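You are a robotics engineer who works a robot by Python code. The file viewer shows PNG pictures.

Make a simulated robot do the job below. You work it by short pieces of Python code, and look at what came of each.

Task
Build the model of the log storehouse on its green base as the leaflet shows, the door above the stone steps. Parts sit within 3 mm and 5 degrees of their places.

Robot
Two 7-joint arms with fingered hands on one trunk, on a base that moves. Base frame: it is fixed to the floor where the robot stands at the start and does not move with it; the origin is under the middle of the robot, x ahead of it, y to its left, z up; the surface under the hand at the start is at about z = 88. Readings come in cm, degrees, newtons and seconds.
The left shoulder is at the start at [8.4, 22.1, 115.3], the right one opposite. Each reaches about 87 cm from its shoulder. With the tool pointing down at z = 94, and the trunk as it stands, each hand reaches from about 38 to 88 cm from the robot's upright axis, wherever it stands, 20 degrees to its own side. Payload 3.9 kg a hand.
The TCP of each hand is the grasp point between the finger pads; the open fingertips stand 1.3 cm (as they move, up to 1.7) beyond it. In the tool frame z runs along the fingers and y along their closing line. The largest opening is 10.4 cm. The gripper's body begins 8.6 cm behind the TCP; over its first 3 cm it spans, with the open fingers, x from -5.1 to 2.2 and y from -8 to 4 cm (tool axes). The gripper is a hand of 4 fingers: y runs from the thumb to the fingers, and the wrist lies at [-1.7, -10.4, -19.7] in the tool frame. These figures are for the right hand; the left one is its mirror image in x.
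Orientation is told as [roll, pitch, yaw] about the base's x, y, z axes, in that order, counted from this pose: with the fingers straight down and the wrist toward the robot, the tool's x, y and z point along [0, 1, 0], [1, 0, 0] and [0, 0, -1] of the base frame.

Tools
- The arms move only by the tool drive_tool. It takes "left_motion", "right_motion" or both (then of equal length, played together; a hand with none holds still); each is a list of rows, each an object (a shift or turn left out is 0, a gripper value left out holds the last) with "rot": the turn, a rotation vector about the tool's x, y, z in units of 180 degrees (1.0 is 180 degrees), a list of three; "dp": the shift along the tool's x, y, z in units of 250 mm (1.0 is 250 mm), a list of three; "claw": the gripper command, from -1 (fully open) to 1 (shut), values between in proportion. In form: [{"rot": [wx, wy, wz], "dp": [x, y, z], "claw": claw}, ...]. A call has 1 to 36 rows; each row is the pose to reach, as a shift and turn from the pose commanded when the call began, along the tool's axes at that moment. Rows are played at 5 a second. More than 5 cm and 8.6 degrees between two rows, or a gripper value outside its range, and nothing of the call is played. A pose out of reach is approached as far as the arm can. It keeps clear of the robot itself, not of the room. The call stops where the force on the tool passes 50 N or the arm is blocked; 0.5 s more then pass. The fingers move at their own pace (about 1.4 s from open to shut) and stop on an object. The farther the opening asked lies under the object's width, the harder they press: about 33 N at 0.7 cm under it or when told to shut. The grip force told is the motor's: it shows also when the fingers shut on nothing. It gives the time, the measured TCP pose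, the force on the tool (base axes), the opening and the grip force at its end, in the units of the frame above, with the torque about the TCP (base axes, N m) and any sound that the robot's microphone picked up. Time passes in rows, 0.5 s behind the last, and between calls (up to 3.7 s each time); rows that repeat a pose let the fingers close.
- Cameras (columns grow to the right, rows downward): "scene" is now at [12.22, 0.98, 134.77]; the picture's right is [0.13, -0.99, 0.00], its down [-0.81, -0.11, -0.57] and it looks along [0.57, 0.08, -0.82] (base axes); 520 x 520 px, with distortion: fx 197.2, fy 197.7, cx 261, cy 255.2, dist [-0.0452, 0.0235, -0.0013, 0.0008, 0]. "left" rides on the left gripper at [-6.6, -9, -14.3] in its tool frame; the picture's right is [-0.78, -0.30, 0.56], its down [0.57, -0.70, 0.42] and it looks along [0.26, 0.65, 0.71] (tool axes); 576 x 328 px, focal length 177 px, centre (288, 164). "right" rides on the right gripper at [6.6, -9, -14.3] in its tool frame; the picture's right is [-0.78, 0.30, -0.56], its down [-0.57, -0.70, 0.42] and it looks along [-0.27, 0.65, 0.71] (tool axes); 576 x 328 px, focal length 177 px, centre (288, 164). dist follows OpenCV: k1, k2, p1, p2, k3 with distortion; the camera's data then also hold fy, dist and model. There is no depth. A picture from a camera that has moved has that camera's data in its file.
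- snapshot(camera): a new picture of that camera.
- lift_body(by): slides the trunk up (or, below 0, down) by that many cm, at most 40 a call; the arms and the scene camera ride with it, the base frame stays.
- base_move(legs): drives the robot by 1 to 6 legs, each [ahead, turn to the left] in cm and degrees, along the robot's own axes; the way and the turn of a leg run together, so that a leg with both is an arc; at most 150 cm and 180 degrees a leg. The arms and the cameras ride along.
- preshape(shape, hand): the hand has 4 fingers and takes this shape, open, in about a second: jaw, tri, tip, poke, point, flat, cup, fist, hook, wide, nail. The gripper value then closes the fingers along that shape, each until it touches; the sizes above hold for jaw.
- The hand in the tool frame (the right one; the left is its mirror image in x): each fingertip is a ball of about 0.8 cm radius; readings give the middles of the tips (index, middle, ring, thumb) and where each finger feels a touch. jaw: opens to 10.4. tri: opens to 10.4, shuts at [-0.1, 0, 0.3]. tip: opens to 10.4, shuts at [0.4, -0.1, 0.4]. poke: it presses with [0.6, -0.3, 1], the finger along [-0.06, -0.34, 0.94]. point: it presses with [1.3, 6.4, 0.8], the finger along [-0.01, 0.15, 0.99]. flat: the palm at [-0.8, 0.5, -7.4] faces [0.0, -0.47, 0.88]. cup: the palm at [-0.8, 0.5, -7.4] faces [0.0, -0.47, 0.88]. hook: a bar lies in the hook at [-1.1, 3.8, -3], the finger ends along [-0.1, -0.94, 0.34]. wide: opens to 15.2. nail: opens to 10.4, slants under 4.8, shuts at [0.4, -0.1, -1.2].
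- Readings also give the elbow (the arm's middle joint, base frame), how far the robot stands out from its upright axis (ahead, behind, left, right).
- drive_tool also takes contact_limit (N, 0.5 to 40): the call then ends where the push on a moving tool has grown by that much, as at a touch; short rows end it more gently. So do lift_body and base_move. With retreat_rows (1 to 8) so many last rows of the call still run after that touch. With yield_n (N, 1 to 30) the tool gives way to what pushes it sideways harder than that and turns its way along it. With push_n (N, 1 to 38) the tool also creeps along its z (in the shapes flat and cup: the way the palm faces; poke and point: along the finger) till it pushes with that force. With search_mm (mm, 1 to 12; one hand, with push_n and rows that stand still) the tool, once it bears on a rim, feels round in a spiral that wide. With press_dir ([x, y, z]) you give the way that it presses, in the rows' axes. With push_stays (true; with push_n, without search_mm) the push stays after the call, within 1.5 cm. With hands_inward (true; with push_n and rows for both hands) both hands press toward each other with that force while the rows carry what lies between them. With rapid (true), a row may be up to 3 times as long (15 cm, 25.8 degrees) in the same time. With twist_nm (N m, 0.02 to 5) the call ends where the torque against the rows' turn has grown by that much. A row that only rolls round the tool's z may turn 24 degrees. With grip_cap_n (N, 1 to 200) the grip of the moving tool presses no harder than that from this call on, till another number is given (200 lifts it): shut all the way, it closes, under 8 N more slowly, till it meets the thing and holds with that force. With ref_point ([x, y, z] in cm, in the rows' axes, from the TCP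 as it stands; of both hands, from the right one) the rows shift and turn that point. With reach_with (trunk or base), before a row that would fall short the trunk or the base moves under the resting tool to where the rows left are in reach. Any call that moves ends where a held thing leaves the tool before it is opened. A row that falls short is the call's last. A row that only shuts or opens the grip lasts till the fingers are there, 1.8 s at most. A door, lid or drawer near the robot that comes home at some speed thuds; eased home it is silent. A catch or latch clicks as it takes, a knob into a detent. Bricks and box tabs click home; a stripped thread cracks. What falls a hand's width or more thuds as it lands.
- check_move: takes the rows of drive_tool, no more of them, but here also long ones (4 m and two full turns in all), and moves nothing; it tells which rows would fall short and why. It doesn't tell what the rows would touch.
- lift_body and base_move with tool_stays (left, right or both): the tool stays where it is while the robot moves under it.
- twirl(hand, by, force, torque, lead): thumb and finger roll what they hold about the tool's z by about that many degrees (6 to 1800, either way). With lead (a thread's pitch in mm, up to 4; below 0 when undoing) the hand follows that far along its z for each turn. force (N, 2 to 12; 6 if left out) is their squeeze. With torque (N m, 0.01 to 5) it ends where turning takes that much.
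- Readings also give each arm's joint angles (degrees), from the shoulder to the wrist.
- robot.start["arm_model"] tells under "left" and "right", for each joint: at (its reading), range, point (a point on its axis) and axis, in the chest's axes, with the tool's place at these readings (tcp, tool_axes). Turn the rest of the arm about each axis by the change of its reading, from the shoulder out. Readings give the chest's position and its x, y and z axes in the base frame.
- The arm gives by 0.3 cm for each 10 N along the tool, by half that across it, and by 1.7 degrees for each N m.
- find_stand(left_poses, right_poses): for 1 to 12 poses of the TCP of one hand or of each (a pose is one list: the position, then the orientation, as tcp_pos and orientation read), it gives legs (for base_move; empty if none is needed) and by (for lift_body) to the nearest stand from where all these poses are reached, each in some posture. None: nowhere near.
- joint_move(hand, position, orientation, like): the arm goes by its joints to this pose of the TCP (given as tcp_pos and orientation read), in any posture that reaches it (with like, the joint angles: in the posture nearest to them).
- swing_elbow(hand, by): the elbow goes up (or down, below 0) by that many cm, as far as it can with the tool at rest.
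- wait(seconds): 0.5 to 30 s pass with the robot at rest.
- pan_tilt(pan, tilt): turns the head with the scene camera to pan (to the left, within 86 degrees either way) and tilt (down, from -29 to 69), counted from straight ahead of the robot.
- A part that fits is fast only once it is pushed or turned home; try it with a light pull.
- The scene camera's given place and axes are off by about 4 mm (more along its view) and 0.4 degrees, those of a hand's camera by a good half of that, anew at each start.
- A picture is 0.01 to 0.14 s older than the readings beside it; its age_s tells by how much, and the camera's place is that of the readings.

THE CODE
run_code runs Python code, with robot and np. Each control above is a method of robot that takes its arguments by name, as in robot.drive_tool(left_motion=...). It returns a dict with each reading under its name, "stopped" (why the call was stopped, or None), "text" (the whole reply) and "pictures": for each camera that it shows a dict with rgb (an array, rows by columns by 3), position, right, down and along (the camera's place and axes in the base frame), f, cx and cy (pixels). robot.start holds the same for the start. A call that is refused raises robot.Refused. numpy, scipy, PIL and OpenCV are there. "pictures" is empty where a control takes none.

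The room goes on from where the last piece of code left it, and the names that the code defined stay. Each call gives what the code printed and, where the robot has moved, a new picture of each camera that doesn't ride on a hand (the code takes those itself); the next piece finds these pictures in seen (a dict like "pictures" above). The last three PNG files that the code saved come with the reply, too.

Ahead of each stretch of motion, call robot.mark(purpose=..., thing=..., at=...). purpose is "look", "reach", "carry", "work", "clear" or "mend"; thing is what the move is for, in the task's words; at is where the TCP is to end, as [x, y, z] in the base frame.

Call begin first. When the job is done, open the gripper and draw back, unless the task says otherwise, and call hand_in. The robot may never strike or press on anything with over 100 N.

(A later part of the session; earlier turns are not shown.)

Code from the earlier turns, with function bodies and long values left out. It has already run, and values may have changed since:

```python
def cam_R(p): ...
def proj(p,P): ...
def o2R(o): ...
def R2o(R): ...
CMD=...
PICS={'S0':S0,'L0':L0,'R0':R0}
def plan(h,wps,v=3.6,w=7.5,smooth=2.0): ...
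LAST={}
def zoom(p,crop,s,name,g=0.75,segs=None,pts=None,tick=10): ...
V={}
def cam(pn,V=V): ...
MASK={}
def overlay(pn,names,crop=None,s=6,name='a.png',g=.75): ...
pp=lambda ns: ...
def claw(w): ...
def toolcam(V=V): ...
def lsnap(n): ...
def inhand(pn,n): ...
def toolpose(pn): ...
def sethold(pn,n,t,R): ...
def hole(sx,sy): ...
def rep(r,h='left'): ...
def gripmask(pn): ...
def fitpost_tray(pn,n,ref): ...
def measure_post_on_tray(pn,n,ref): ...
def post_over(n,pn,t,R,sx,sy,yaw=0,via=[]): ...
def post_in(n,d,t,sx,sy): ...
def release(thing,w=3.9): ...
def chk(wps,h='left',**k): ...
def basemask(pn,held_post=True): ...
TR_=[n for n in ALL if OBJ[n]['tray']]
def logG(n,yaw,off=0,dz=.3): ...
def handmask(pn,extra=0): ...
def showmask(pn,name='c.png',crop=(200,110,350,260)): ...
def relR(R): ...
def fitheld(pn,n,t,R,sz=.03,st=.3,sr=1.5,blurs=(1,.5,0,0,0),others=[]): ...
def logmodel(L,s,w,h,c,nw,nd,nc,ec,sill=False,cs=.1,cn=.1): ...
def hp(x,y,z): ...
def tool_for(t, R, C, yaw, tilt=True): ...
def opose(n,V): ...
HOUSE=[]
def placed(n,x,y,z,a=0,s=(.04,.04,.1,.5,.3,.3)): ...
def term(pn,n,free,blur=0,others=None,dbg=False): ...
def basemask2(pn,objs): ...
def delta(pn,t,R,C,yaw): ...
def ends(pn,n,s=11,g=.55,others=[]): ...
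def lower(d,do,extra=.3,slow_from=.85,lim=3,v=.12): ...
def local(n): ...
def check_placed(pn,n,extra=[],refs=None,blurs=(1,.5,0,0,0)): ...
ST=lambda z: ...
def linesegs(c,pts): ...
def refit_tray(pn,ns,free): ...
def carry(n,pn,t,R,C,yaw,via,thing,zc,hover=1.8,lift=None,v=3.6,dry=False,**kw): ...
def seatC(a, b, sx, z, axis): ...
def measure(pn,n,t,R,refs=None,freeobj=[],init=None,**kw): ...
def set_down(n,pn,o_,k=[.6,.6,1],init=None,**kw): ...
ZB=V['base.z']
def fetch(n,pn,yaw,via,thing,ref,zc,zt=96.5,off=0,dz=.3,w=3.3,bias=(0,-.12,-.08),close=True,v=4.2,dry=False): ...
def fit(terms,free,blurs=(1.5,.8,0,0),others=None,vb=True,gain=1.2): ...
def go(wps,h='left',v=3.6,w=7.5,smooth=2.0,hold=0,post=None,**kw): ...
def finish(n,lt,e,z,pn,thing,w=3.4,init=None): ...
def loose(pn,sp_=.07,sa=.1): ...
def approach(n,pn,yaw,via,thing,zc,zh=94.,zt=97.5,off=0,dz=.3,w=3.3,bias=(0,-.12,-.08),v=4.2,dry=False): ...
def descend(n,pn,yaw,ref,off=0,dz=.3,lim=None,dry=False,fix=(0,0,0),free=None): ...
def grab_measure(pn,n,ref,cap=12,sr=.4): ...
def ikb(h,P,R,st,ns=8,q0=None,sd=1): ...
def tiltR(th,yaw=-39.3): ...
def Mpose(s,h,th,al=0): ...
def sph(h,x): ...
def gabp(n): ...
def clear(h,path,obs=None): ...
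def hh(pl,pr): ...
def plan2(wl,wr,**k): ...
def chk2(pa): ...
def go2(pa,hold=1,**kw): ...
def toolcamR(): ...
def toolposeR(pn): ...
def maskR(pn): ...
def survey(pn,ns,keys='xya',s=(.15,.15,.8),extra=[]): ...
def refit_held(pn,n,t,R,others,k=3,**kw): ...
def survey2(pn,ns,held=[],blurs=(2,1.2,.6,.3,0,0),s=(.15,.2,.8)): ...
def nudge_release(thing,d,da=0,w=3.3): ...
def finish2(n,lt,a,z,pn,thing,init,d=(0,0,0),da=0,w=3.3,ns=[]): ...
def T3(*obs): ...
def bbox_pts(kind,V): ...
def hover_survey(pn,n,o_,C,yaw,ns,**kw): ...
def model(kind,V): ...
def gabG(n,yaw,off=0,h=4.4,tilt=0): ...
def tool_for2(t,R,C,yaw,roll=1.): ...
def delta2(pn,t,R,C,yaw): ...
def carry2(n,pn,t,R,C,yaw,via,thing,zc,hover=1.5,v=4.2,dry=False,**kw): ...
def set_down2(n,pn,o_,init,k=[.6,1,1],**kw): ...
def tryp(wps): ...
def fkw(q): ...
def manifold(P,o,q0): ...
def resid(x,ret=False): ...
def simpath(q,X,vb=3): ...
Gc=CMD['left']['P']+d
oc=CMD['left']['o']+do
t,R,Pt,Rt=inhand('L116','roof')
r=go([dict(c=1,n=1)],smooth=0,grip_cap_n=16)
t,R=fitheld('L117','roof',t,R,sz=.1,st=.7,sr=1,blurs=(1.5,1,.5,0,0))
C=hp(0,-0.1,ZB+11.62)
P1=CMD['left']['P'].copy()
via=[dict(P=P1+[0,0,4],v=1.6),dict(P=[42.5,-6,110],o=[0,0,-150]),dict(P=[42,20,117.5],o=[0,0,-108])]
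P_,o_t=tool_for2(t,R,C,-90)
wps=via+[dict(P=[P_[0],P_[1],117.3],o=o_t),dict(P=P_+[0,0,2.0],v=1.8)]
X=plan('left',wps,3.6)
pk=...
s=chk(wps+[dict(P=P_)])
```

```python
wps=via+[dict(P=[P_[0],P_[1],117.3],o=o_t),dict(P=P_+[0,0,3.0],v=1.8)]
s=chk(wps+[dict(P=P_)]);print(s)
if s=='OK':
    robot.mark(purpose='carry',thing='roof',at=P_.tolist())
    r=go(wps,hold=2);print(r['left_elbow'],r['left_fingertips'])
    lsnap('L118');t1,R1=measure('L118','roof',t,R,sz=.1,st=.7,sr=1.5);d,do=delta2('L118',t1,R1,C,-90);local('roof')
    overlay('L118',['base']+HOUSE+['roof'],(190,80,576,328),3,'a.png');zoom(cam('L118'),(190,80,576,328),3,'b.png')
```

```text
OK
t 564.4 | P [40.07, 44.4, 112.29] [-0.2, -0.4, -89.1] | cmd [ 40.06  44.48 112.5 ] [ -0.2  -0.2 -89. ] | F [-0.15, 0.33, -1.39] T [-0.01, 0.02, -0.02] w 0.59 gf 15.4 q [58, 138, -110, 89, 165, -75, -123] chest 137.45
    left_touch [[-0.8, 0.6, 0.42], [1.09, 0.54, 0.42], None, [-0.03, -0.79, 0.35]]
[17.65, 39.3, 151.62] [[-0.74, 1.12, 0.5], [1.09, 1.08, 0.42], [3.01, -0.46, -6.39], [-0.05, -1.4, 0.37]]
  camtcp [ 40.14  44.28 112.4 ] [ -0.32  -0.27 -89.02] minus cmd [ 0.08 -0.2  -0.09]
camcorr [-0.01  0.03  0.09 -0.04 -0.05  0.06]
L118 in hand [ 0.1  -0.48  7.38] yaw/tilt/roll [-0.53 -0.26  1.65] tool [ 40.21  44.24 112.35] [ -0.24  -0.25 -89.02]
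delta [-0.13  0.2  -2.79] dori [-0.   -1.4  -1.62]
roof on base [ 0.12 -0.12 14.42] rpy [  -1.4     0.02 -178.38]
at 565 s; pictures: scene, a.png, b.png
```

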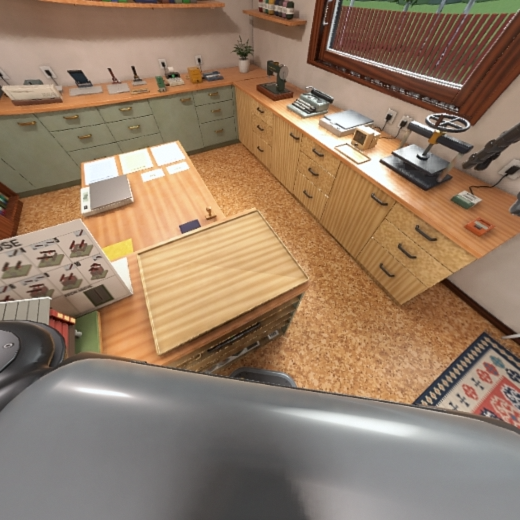

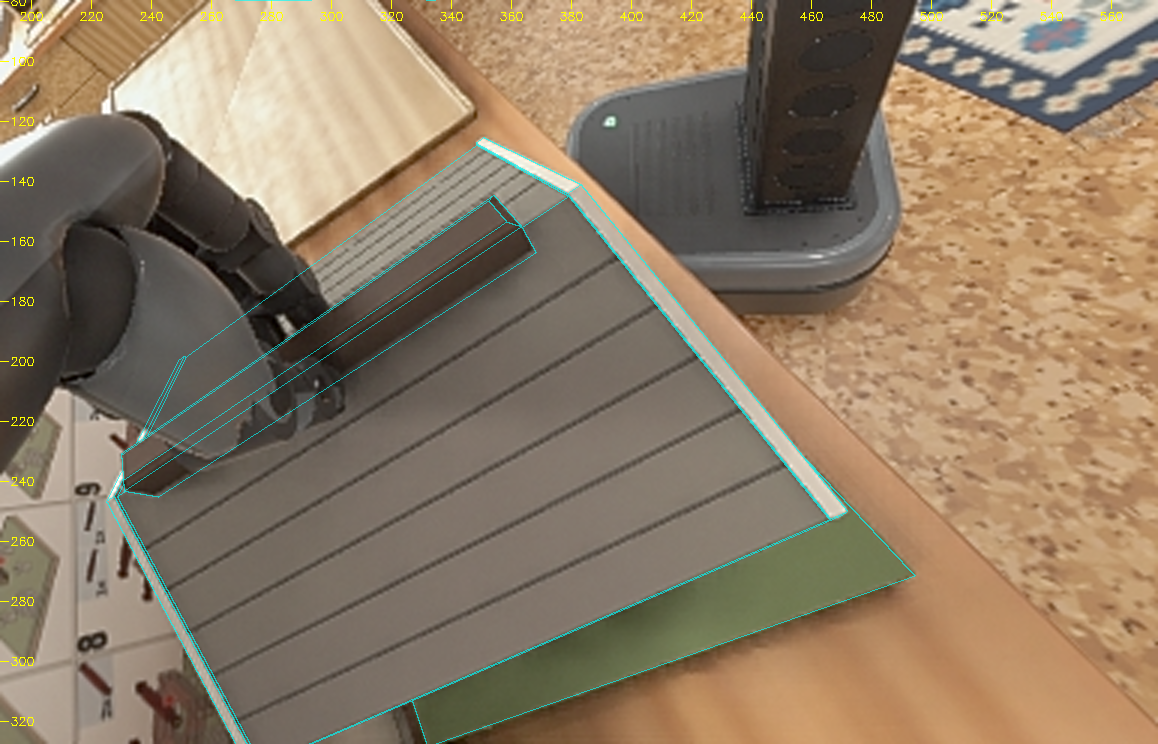

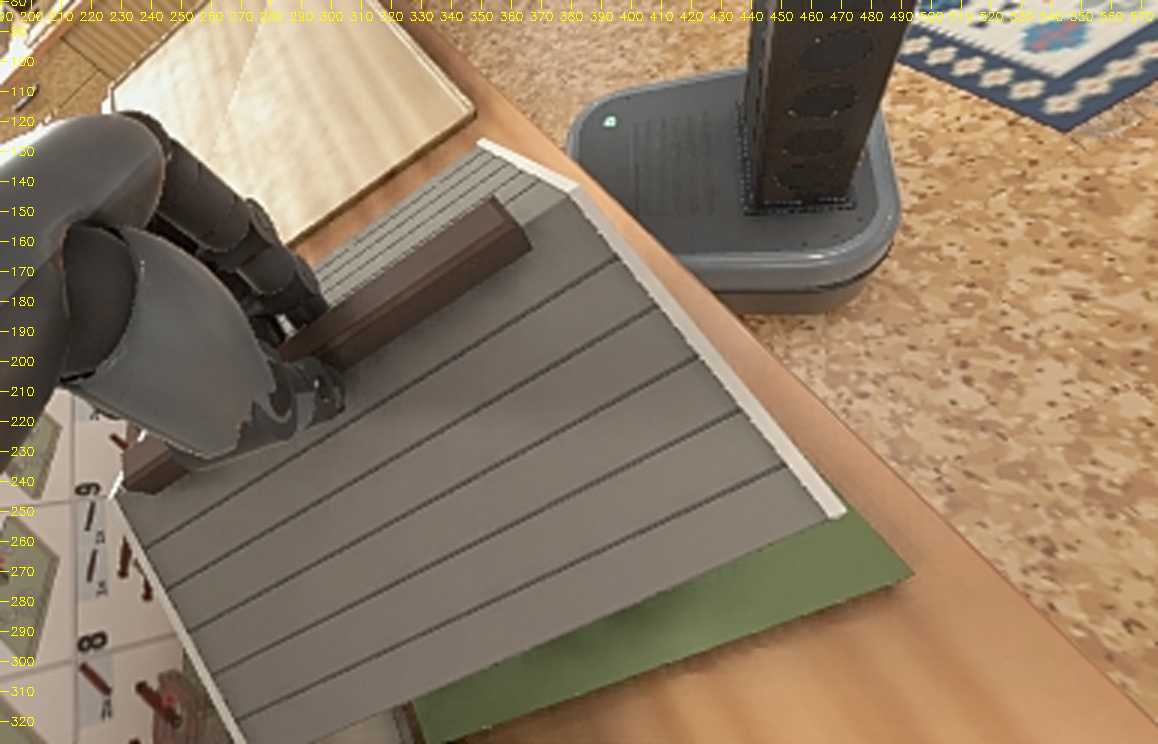

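```python
t1,R1=fitheld('L118','roof',t1,R1,sz=.15,st=1,sr=2,blurs=(.8,.4,0,0,0),others=HOUSE);d,do=delta2('L118',t1,R1,C,-90);local('roof')
overlay('L118',['base']+HOUSE+['roof'],(320,115,420,195),11,'a.png');overlay('L118',['base']+HOUSE+['roof'],(420,220,510,290),12,'b.png');overlay('L118',['base']+HOUSE+['roof'],(215,215,350,328),8,'c.png')
print(chk([dict(P=CMD['left']['P']+d+[0,0,1],o=CMD['left']['o']+do),dict(P=CMD['left']['P']+d-[0,0,.4])]))
```

```text
L118 in hand [ 0.1  -0.46  7.38] yaw/tilt/roll [-0.61 -0.26  1.73] tool [ 40.21  44.24 112.35] [ -0.24  -0.25 -89.02]
delta [-0.13  0.22 -2.79] dori [-0.01 -1.48 -1.69]
roof on base [ 0.12 -0.13 14.42] rpy [  -1.48    0.02 -178.31]
OK
at 567 s; pictures: scene, a.png, b.png, c.png
```

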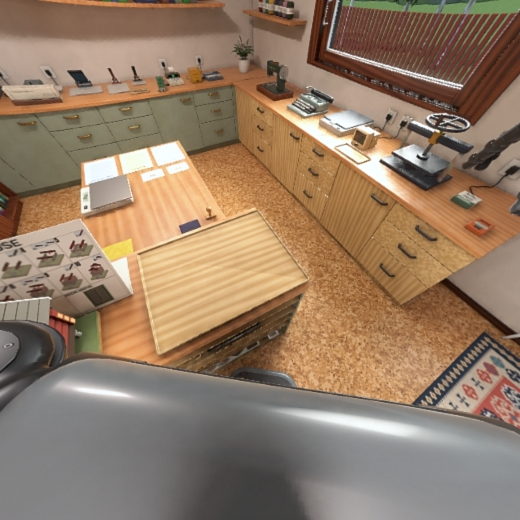

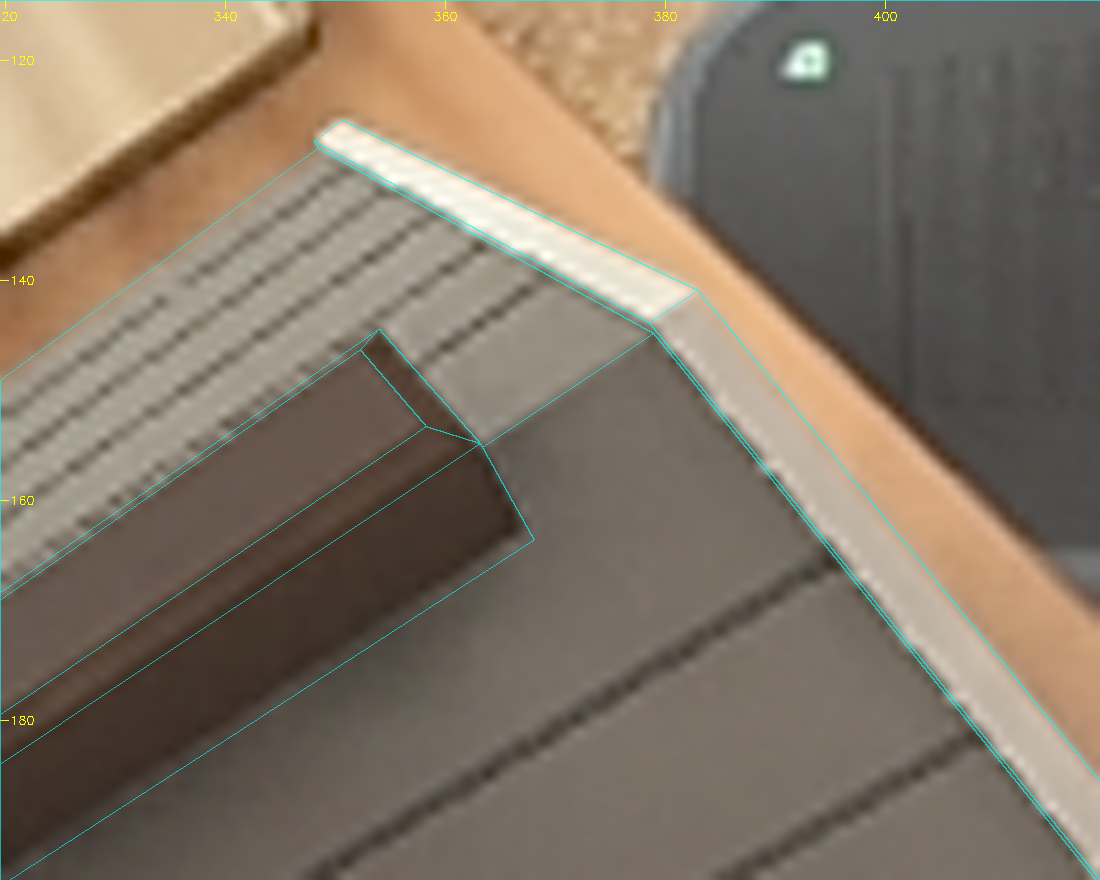

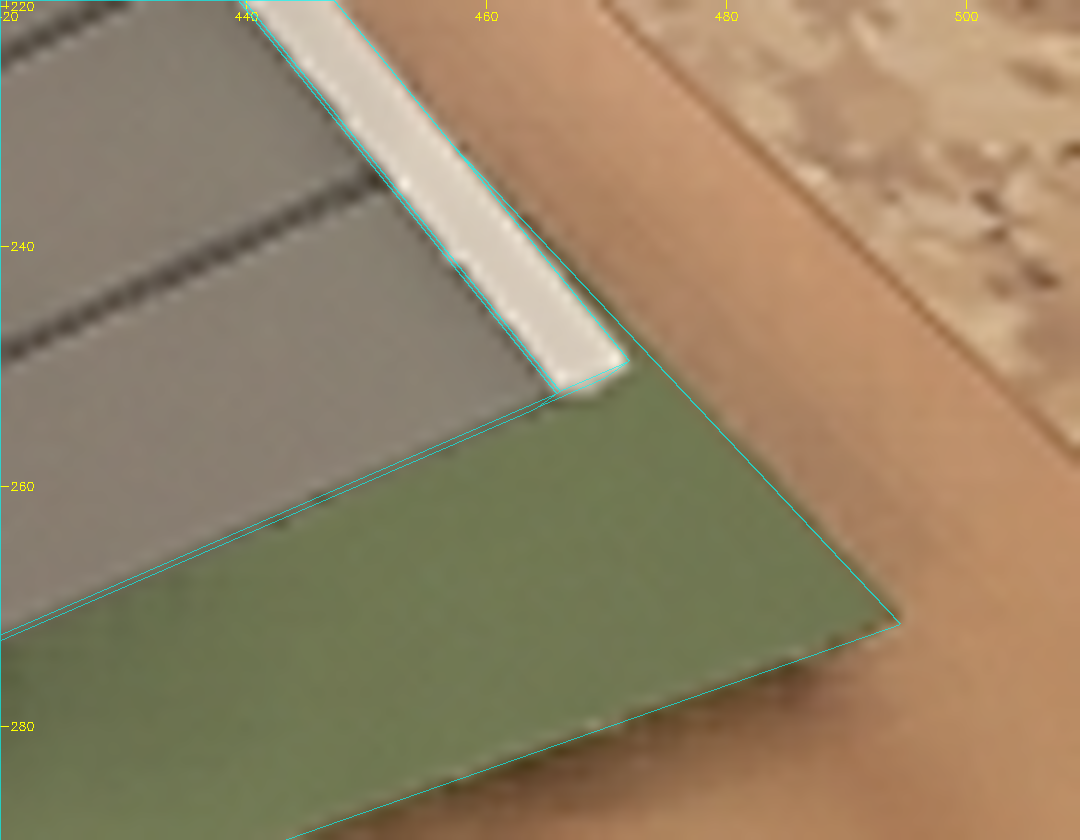

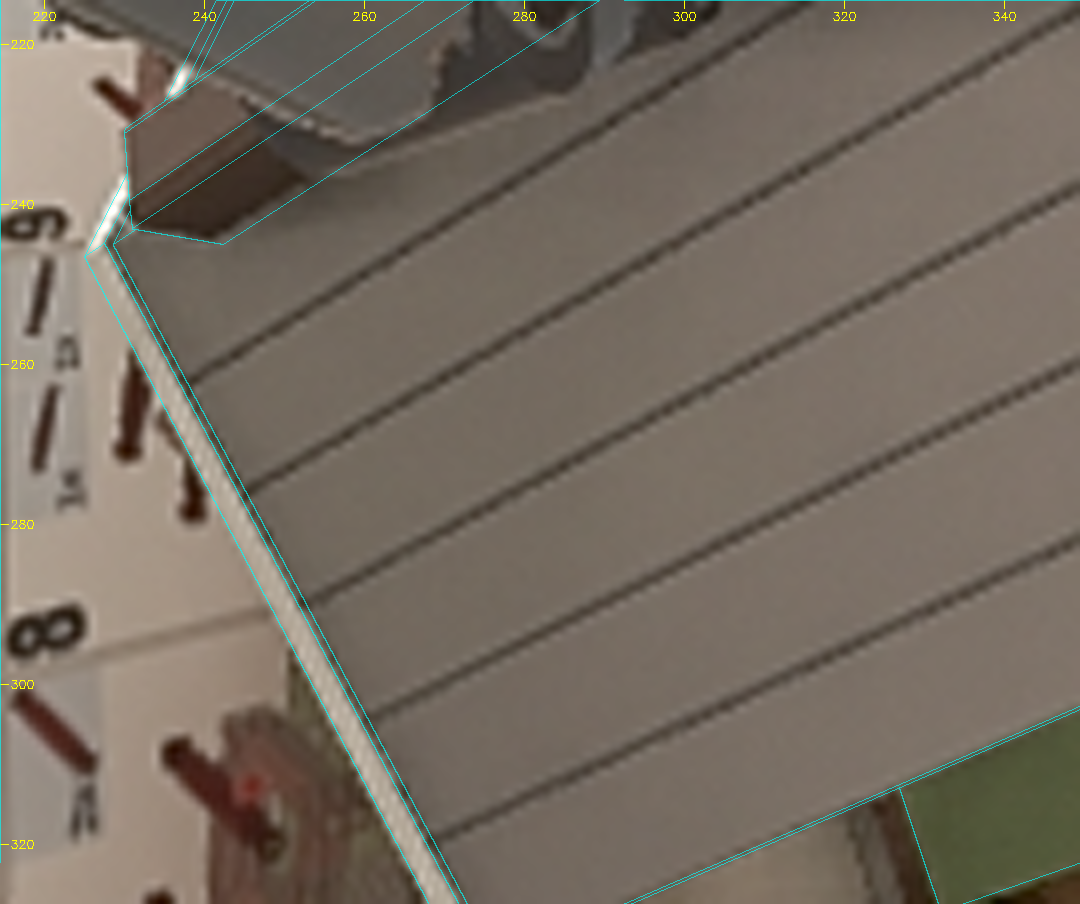

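```python
robot.mark(purpose='carry',thing='roof',at=(CMD['left']['P']+d).tolist())
Ps=lower(d,do,extra=.45,slow_from=.9,lim=3.5,v=.15);print(LAST['r']['left_fingertips'],LAST['r']['text'][-300:])
lsnap('L119');t2,R2=measure('L119','roof',t1,R1,sz=.1,st=.7,sr=1.5,init='L118');lt,e=local('roof')
overlay('L119',['base']+HOUSE+['roof'],(190,80,576,328),3,'a.png')
```

```text
t 570.8 | P [40.03, 44.84, 109.29] [-0.4, -1.5, -90.7] | cmd [ 39.93  44.71 109.26] [ -0.2  -1.6 -90.7] | F [-0.3, 0.0, -0.8] T [-0.01, 0.01, 0.01] w 0.59 gf 16.2 q [64, 134, -119, 85, 165, -75, -127] chest 137.45
    left_touch [[-0.77, 0.67, 0.39], [1.07, 0.55, 0.42], None, [0.01, -0.82, 0.33]]
height above seat -0.45
[[-0.74, 1.12, 0.5], [1.09, 1.08, 0.42], [3.01, -0.46, -6.39], [-0.05, -1.4, 0.37]] 0.0]
trunk travel left (down, up): [-82.8, 11.2]
robot x, y, heading: [-6.88, 1.01, -35.8]
stands out: [52.4, 23.7, 78.3, 54.6]
chest position: [-6.79, 0.97, 137.45]
chest axes: [[0.8092, -0.5876, -0.0001], [0.5876, 0.8092, -0.0003], [0.0002, 0.0002, 1.0]]
head pan, tilt: [7.6, 55.2]
stops so far: 1
  camtcp [ 39.98  44.69 109.18] [ -0.47  -1.55 -90.64] minus cmd [ 0.05 -0.02 -0.08]
camcorr [-0.15 -0.02  0.07  0.04 -0.1   0.06]
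L119 in hand [ 0.1  -0.47  7.38] yaw/tilt/roll [-0.61 -0.27  1.85] tool [ 40.12  44.56 109.24] [ -0.38  -1.62 -90.66]
roof on base [ 0.02  0.01 11.3 ] rpy [  -0.22   -0.12 -179.94]
at 571 s; pictures: scene, a.png
```

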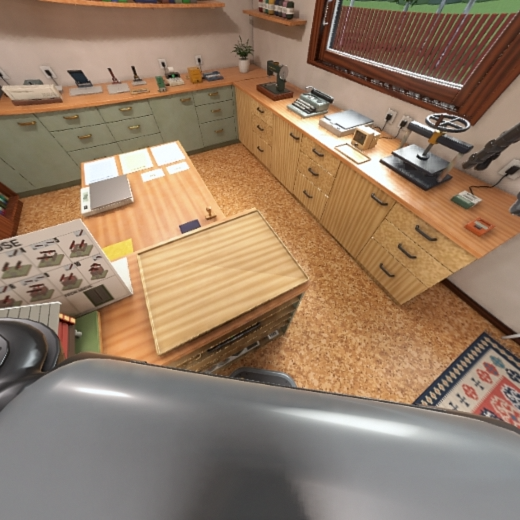

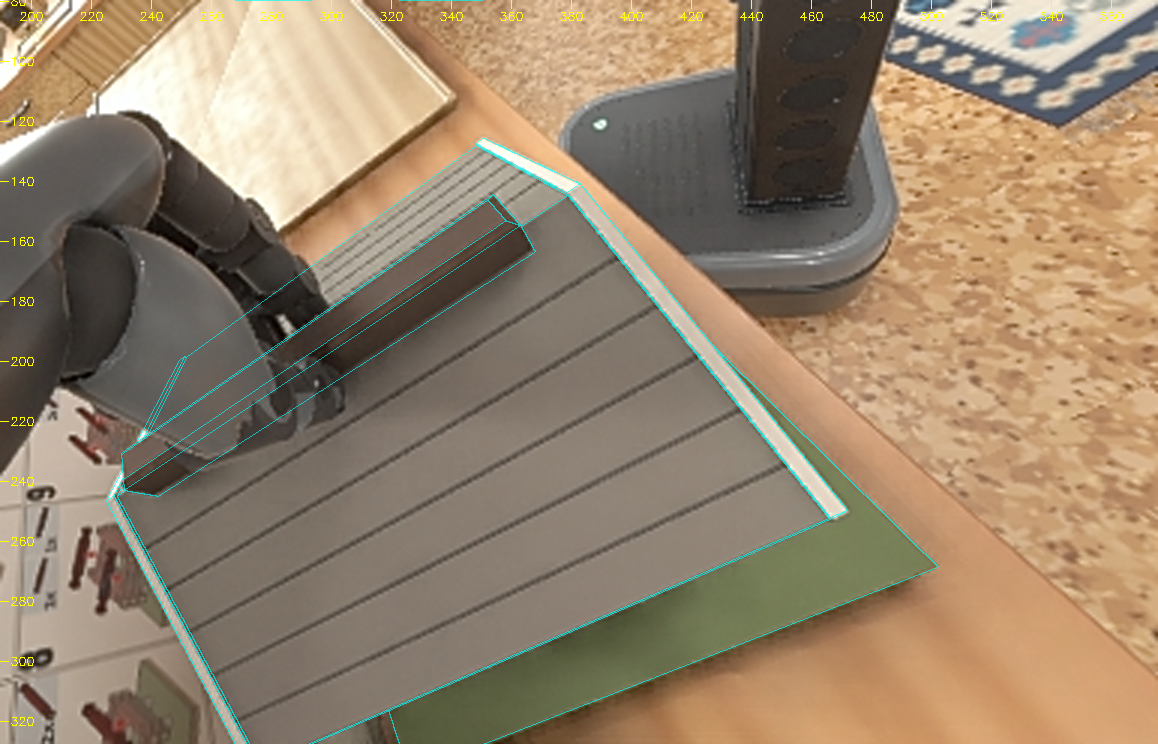

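```python
r=go([dict(P=CMD['left']['P']+[-0.02,-0.06,-0.1],v=.1),dict(P=CMD['left']['P']+[-0.02,-0.06,-0.8],v=.1)],smooth=0,contact_limit=3.5)
lsnap('L120');t3,R3=measure('L120','roof',t2,R2,sz=.1,st=.7,sr=1.5,init='L119');lt,e=local('roof')
overlay('L120',['base']+HOUSE+['roof'],(190,80,576,328),3,'a.png')
```

```text
t 574.8 | P [40.03, 44.58, 109.05] [-0.4, -1.5, -90.7] | cmd [ 39.91  44.65 109.05] [ -0.2  -1.6 -90.7] | F [1.1, 0.1, -0.1] T [-0.02, -0.03, 0.02] w 0.61 gf 15.9 q [65, 134, -120, 85, 165, -74, -127] chest 137.45
   STOP: stopped in row 5 (left hand): the force on the tool changed by as much as was asked; the commanded pose now lies on the row's line, as far along as the tool got
    left_touch [[-0.76, 0.62, 0.39], [1.09, 0.52, 0.44], None, [-0.08, -0.86, 0.3]]
  camtcp [ 39.97  44.33 109.03] [ -0.43  -1.55 -90.73] minus cmd [ 0.06 -0.32 -0.02]
camcorr [-0.07 -0.04  0.08  0.11 -0.06 -0.01]
L120 in hand [ 0.14 -0.43  7.37] yaw/tilt/roll [-0.48 -0.52  1.54] tool [ 40.02  44.19 109.06] [ -0.43  -1.67 -90.75]
roof on base [-0.04 -0.4  11.13] rpy [  0.14   0.08 179.83]
at 575 s; pictures: scene, a.png
```

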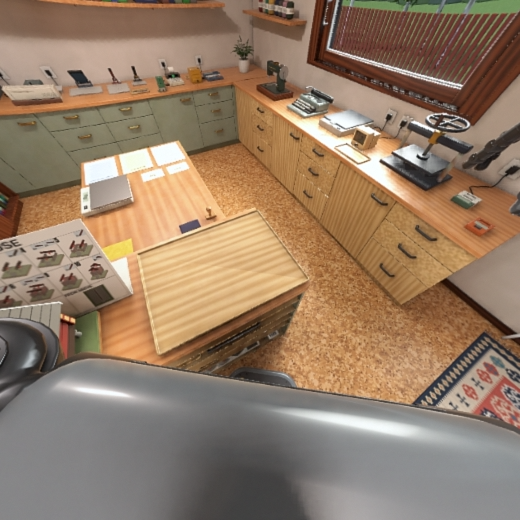

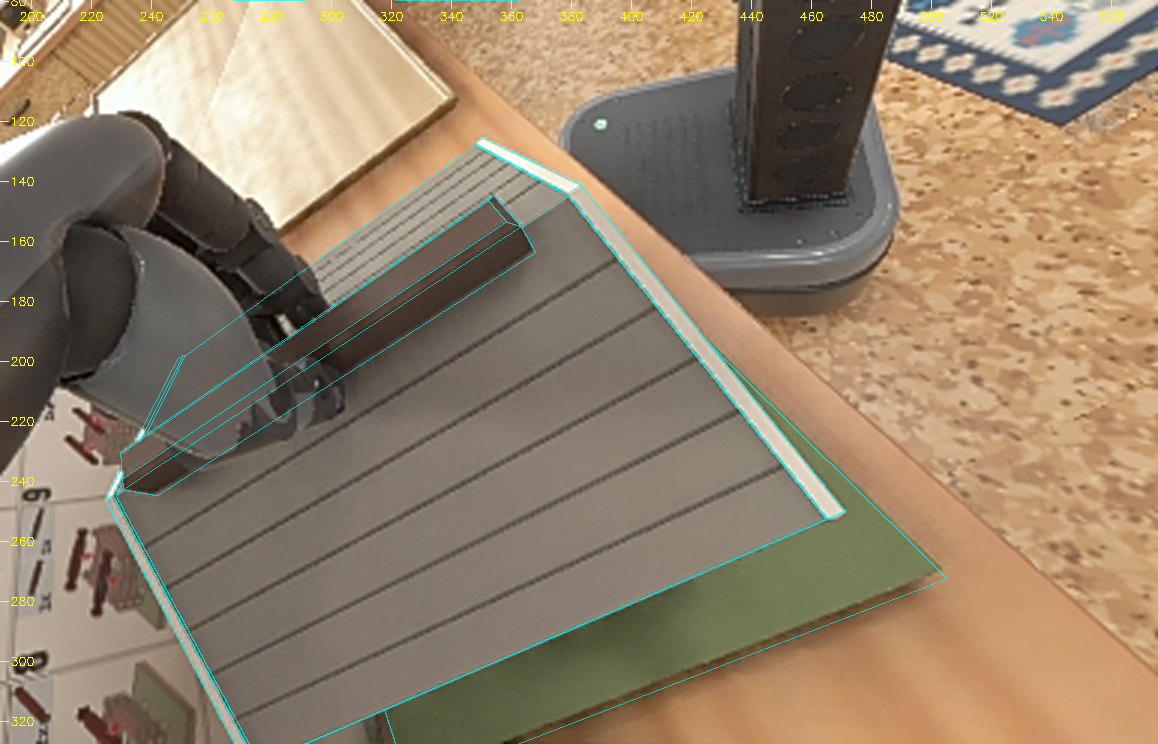

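```python
pn='L120'
base_v=[V['%s.%d'%(pn,i)] for i in range(6)]
c=cam(pn);Rc_=cam_R(PICS[pn])
for dy in(0.15,.3,.45):
    m=Rc_@np.array([0,dy,0])
    for i in range(6):V['%s.%d'%(pn,i)]=base_v[i]+(m[i] if i<3 else 0)
    print(dy,toolpose(pn)[0],end=' -> ')
    sethold(pn,'roof',t3,R3);basemask2(pn,HOUSE+['roof'])
    fit([(pn,'base')],pp([pn]),blurs=(.4,0,0),vb=False,gain=1.2,others=HOUSE+['roof'])
    sethold(pn,'roof',t3,R3);print(toolpose(pn)[0],np.array([V[k] for k in pp([pn])]));local('roof')
overlay(pn,['base']+HOUSE+['roof'],(400,220,520,328),9,'a.png');zoom(cam(pn),(400,220,520,328),9,'b.png');zoom(cam('L119'),(400,220,520,328),9,'c.png')
```

```text
0.15 [ 40.02  44.34 109.06] -> [ 40.09  44.41 109.03] [-0.06  0.1  -0.02 -0.08 -0.02  0.04]
roof on base [ 0.03 -0.17 11.1 ] rpy [ -0.05   0.14 179.88]
0.3 [ 40.02  44.49 109.06] -> [ 40.09  44.41 109.03] [-0.06  0.1  -0.02 -0.08 -0.02  0.05]
roof on base [ 0.04 -0.17 11.1 ] rpy [ -0.05   0.15 179.88]
0.45 [ 40.02  44.64 109.06] -> [ 40.11  44.45 109.03] [-0.06  0.12 -0.04 -0.14 -0.03  0.01]
roof on base [ 0.05 -0.12 11.1 ] rpy [ -0.08   0.15 179.94]
at 575 s; pictures: a.png, b.png, c.png
```

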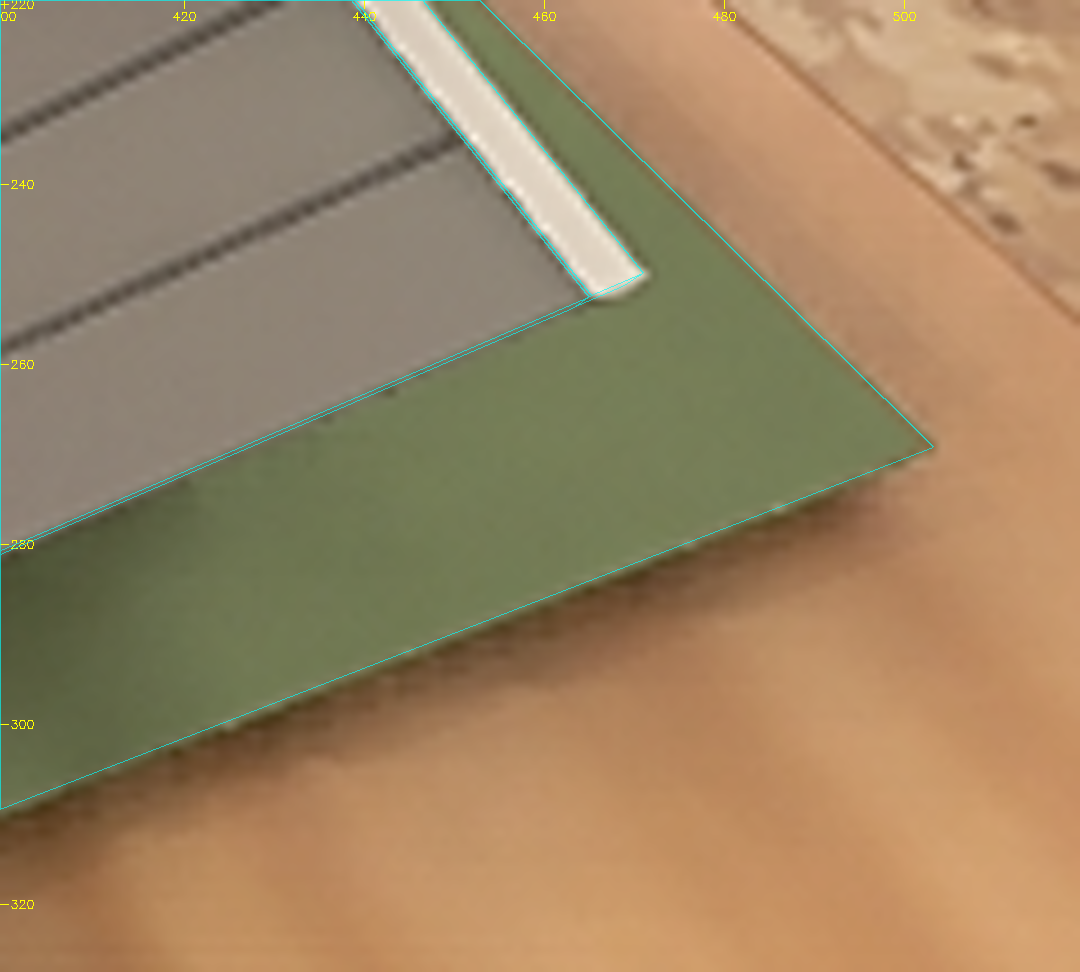

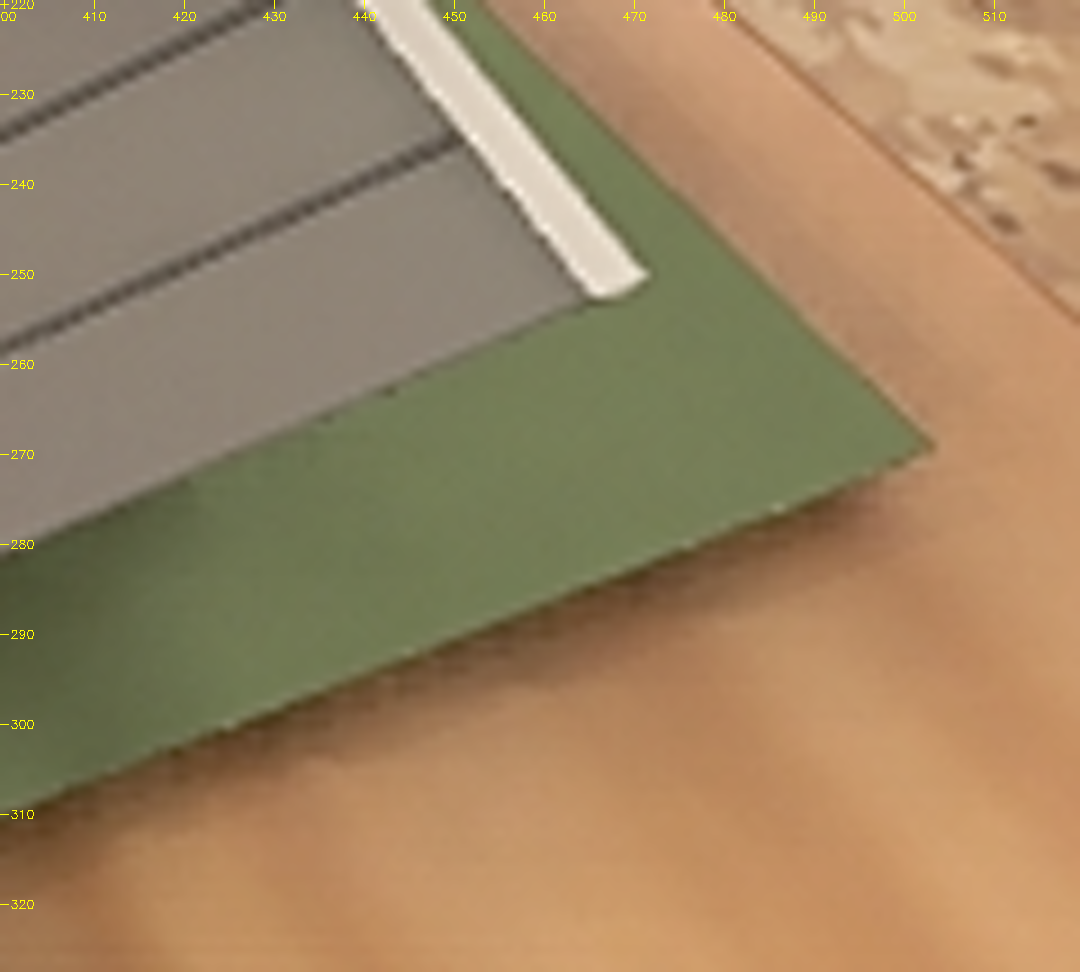

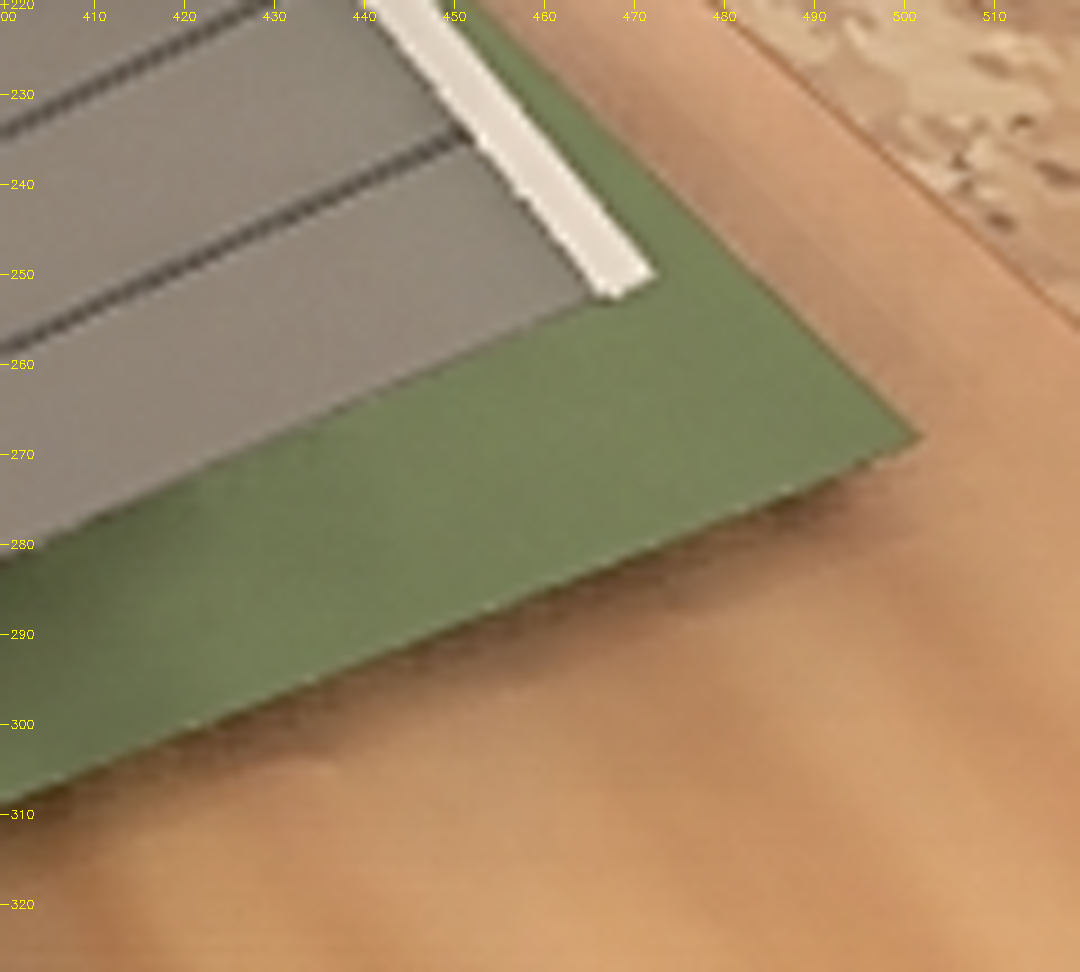

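```python
lt,e=local('roof')
placed('roof',lt[0],lt[1],lt[2],180,s=(.1,.1,.1,.5,.5,.5))
robot.mark(purpose='clear',thing='roof',at=(CMD['left']['P']+[0,0,5]).tolist())
r=go([dict(c=claw(3.5),n=1)],smooth=0)
lsnap('L121');handmask('L121');loose('L121',.12,.12)
for i in range(6):V['L121.%d'%i]=V['L120.%d'%i]
basemask2('L121',HOUSE)
fit([('L121','base')],pp(['L121']),blurs=(.4,0,0),vb=False,gain=1.2,others=HOUSE)
fit([('L121','roof')],['roof.'+k for k in 'xyzrpa'],blurs=(1.2,.6,0,0),vb=False,gain=1.3,others=HOUSE);local('roof')
overlay('L121',['base']+HOUSE,(190,80,576,328),3,'a.png')
```

```text
roof on base [ 0.05 -0.12 11.1 ] rpy [ -0.08   0.15 179.94]
t 577.1 | P [40.04, 44.59, 109.02] [-0.4, -1.5, -90.7] | cmd [ 39.91  44.65 109.05] [ -0.2  -1.6 -90.7] | F [-0.05, 0.18, 0.26] T [0.04, -0.04, -0.02] w 3.41 gf 0.0 q [65, 134, -120, 85, 165, -74, -127] chest 137.45
  camtcp [ 39.98  44.33 109.01] [ -0.44  -1.54 -90.73] minus cmd [ 0.07 -0.32 -0.04]
roof on base [ 0.04 -0.15 11.09] rpy [ -0.07   0.1  179.81]
at 578 s; pictures: scene, a.png
```

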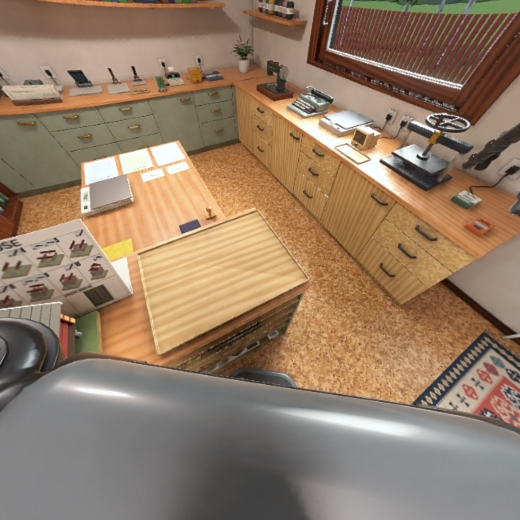

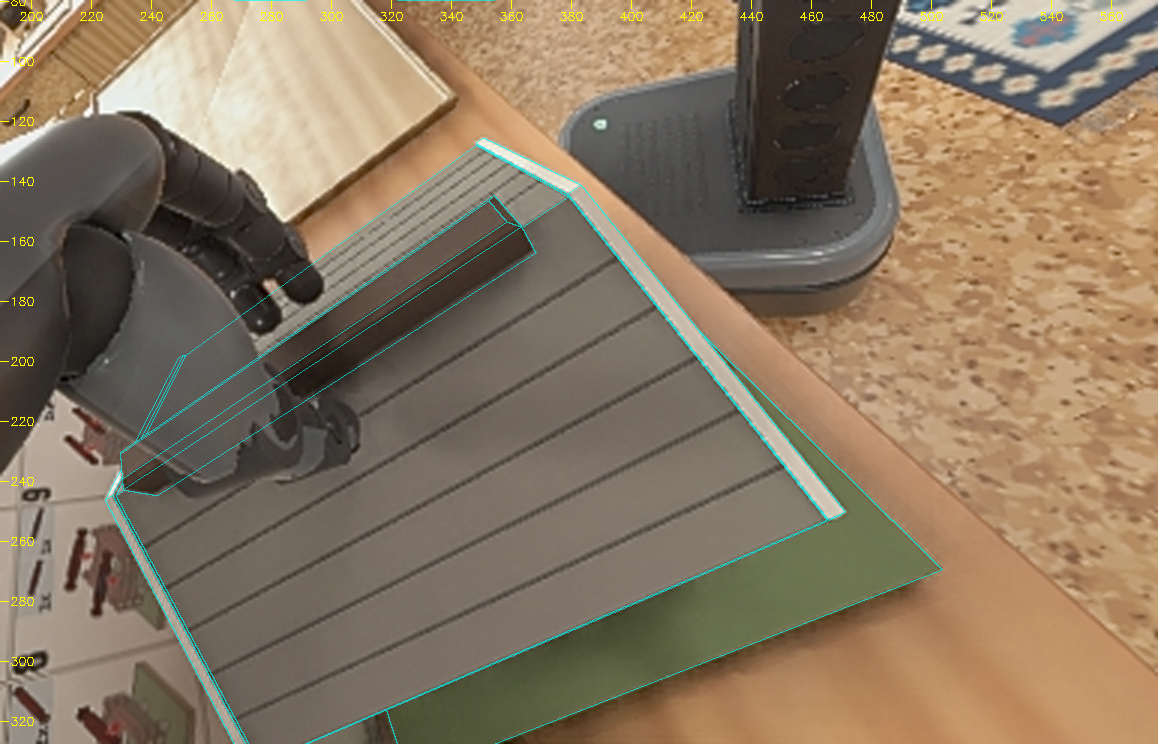

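```python
tc=toolcam();m_=MASK['L121'];P0=CMD['left']['P'].copy()
Hp=np.array([hp(x,y,ZB+z) for x in(-10,-8,0,9) for y in(-8,0,8) for z in(0,6,12,16 if y==0 else 11)])
out=[]
for yw in(-90,-70,-50,-30,-10):
  for x in(18,22,26):
    for y in(44,50,56,62):
      for z in(108,113):
        Rt=o2R([0,0,yw]);L=(Hp-[x,y,z])@Rt;uv=proj(tc,L);ins=(uv[:,0]>2)&(uv[:,0]<574)&(uv[:,1]>2)&(uv[:,1]<326);vis=ins.copy();vis[ins]=m_[uv[ins,1].astype(int),uv[ins,0].astype(int)]==0
        if vis.mean()>.95:out.append((yw,x,y,z,round(vis.mean(),2),uv.mean(0).round(0)))
for o in out:print(o)
```

```text
(-30, 18, 62, 108, np.float64(0.96), array([297., 104.]))
(-30, 22, 62, 108, np.float64(0.98), array([311., 105.]))
(-30, 22, 62, 113, np.float64(0.98), array([321., 120.]))
(-30, 26, 62, 108, np.float64(1.0), array([326., 107.]))
(-30, 26, 62, 113, np.float64(1.0), array([336., 123.]))
(-10, 18, 56, 108, np.float64(1.0), array([314., 105.]))
(-10, 18, 56, 113, np.float64(1.0), array([324., 120.]))
(-10, 18, 62, 108, np.float64(1.0), array([337.,  83.]))
(-10, 18, 62, 113, np.float64(1.0), array([345., 100.]))
(-10, 22, 56, 108, np.float64(1.0), array([326., 113.]))
(-10, 22, 56, 113, np.float64(1.0), array([336., 129.]))
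(-10, 22, 62, 108, np.float64(1.0), array([351.,  89.]))
(-10, 22, 62, 113, np.float64(1.0), array([358., 107.]))
(-10, 26, 56, 108, np.float64(1.0), array([340., 123.]))
(-10, 26, 56, 113, np.float64(1.0), array([349., 138.]))
(-10, 26, 62, 108, np.float64(1.0), array([368.,  96.]))
(-10, 26, 62, 113, np.float64(1.0), array([374., 115.]))
at 578 s; pictures: none, as the robot has not moved
```

```python
for tgt,yw in(([22,58,113],-15),([22,62,113],-30),([24,62,113],-35),([20,60,115],-20),([20,62,115],-60)):
    wps=[dict(P=P0+[0,0,4.5],v=2),dict(P=tgt,o=[0,0,yw],c=claw(7))]
    print(tgt,yw,chk(wps))
```

```text
[22, 58, 113] -15 15 rows: row 6, 7, 8, 9, 10, 11, 12, 13, 14, 15 (row 6: joint 2, 5 at its end (1 is at the shoulder); short by 1.7 cm and 6.0 degrees; another posture of the arm reaches the last pose; with reach_with the robot looks for a place from which
[22, 62, 113] -30 13 rows: row 6, 7, 8, 9, 10, 11, 12, 13 (row 6: joint 2, 5 at its end (1 is at the shoulder); short by 2.0 cm and 5.0 degrees; another posture of the arm reaches the last pose; with reach_with the robot looks for a place from which the row
[24, 62, 113] -35 12 rows: row 6, 7, 8, 9, 10, 11, 12 (row 6: joint 2, 5 at its end (1 is at the shoulder); short by 2.1 cm and 5.0 degrees; another posture of the arm reaches the last pose; with reach_with the robot looks for a place from which the rows ar
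[20, 60, 115] -20 14 rows: row 6, 7, 8, 9, 10, 11, 12, 13, 14 (row 6: joint 2, 5 at its end (1 is at the shoulder); short by 2.7 cm and 7.0 degrees; another posture of the arm reaches the last pose; with reach_with the robot looks for a place from which the
[20, 62, 115] -60 12 rows: row 6, 7, 8, 9, 10, 11, 12 (row 6: joint 2, 5 at its end (1 is at the shoulder); short by 1.2 cm and 1.0 degrees; another posture of the arm reaches the last pose; with reach_with the robot looks for a place from which the rows ar
at 580 s; pictures: scene
```

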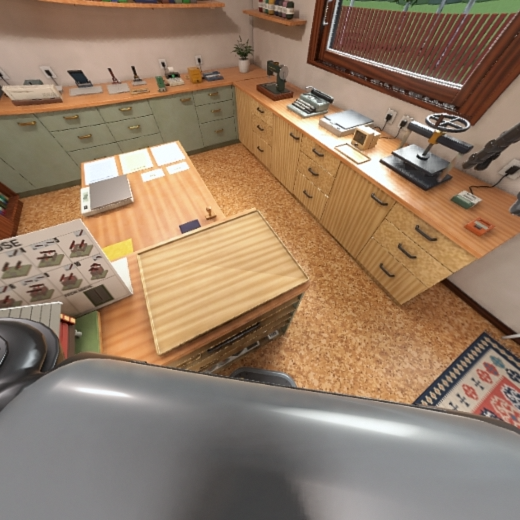

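```python
def visfrac(P,o):
    Rt=o2R(o);L=(Hp-np.array(P))@Rt;uv=proj(tc,L);ins=(uv[:,0]>2)&(uv[:,0]<574)&(uv[:,1]>2)&(uv[:,1]<326)&((L-tc['position'])@tc['along']>2);vis=ins.copy();vis[ins]=m_[uv[ins,1].astype(int),uv[ins,0].astype(int)]==0
    return round(vis.mean(),2),uv.mean(0).round(0),(np.array(P)+Rt@tc['position']).round(0)
for tgt,yw in(([44,22,110],-180),([42,20,108],-195),([38,18,106],-205),([44,24,112],-165),([36,16,104],-200),([32,20,106],-215)):
    wps=[dict(P=P0+[0,0,4.5],v=2),dict(P=[41,31,114],o=[0,0,-90+(yw+90)*.5],c=claw(7)),dict(P=tgt,o=[0,0,yw])]
    print(tgt,yw,visfrac(tgt,[0,0,yw]),chk(wps))
```

```text
[44, 22, 110] -180 (np.float64(0.88), array([473.,  96.]), array([ 53.,  29., 124.])) OK
[42, 20, 108] -195 (np.float64(0.81), array([445.,  70.]), array([ 52.,  24., 122.])) OK
[38, 18, 106] -205 (np.float64(0.71), array([452.,  46.]), array([ 49.,  20., 120.])) OK
[44, 24, 112] -165 (np.float64(0.81), array([507., 138.]), array([ 51.,  33., 126.])) OK
[36, 16, 104] -200 (np.float64(0.46), array([531.,   7.]), array([ 47.,  19., 118.])) OK
[32, 20, 106] -215 (np.float64(0.69), array([464.,  53.]), array([ 43.,  20., 120.])) OK
at 584 s; pictures: scene
```

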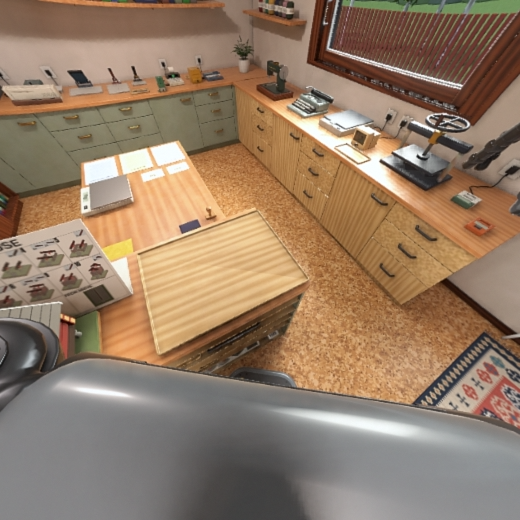

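```python
cands=[]
for tgt,yw in(([40,23,112],-205),([38,22,112],-215),([42,23,112],-195),([36,22,112],-220)):
    print(tgt,yw,visfrac(tgt,[0,0,yw]))
tgt,yw=[40,23,112],-205
wps=[dict(P=P0+[0,0,5],v=2),dict(P=[41,32,114.5],o=[0,0,-150],c=claw(7)),dict(P=tgt,o=[0,0,yw])]
X=plan('left',wps);print(X[:7,:3].round(1))
s=chk(wps);print(s)
if s=='OK':
    robot.mark(purpose='clear',thing='roof',at=tgt)
    r=go(wps,hold=1);lsnap('L122');handmask('L122');loose('L122',.12,.12)
    for bl in((2,1.3),(.8,.4),(0,0)):
        basemask2('L122',HOUSE)
        fit([('L122',m) for m in ['base']+HOUSE[:-1]],pp(['L122']),blurs=bl,vb=False,gain=1.4,others=HOUSE)
    overlay('L122',['base']+HOUSE,(320,0,560,200),5,'a.png');zoom(cam('L122'),(320,0,560,200),5,'b.png')
```

```text
[40, 23, 112] -205 (np.float64(1.0), array([411., 107.]), array([ 51.,  25., 126.]))
[38, 22, 112] -215 (np.float64(1.0), array([400., 101.]), array([ 49.,  22., 126.]))
[42, 23, 112] -195 (np.float64(0.96), array([426., 107.]), array([ 52.,  27., 126.]))
[36, 22, 112] -220 (np.float64(1.0), array([401., 101.]), array([ 47.,  21., 126.]))
[[ 39.9  44.6 109.6]
 [ 39.9  44.6 111. ]
 [ 39.9  44.5 112.9]
 [ 40.   43.8 113.9]
 [ 40.1  42.3 114.1]
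 [ 40.2  40.8 114.2]
 [ 40.4  39.2 114.2]]
OK
t 590.1 | P [39.95, 22.79, 111.93] [-0.2, -0.1, 155.1] | cmd [ 40.  23. 112.] [   0.    0. -205.] | F [0.0, 0.2, -0.5] T [0.0, -0.01, -0.02] w 7.21 gf 0.0 q [62, 121, -84, 132, 117, -94, -150] chest 137.45
  camtcp [ 39.78  22.75 111.95] [  -0.28   -0.17 -204.83] minus cmd [-0.22 -0.25 -0.05]
at 591 s; pictures: scene, a.png, b.png
```

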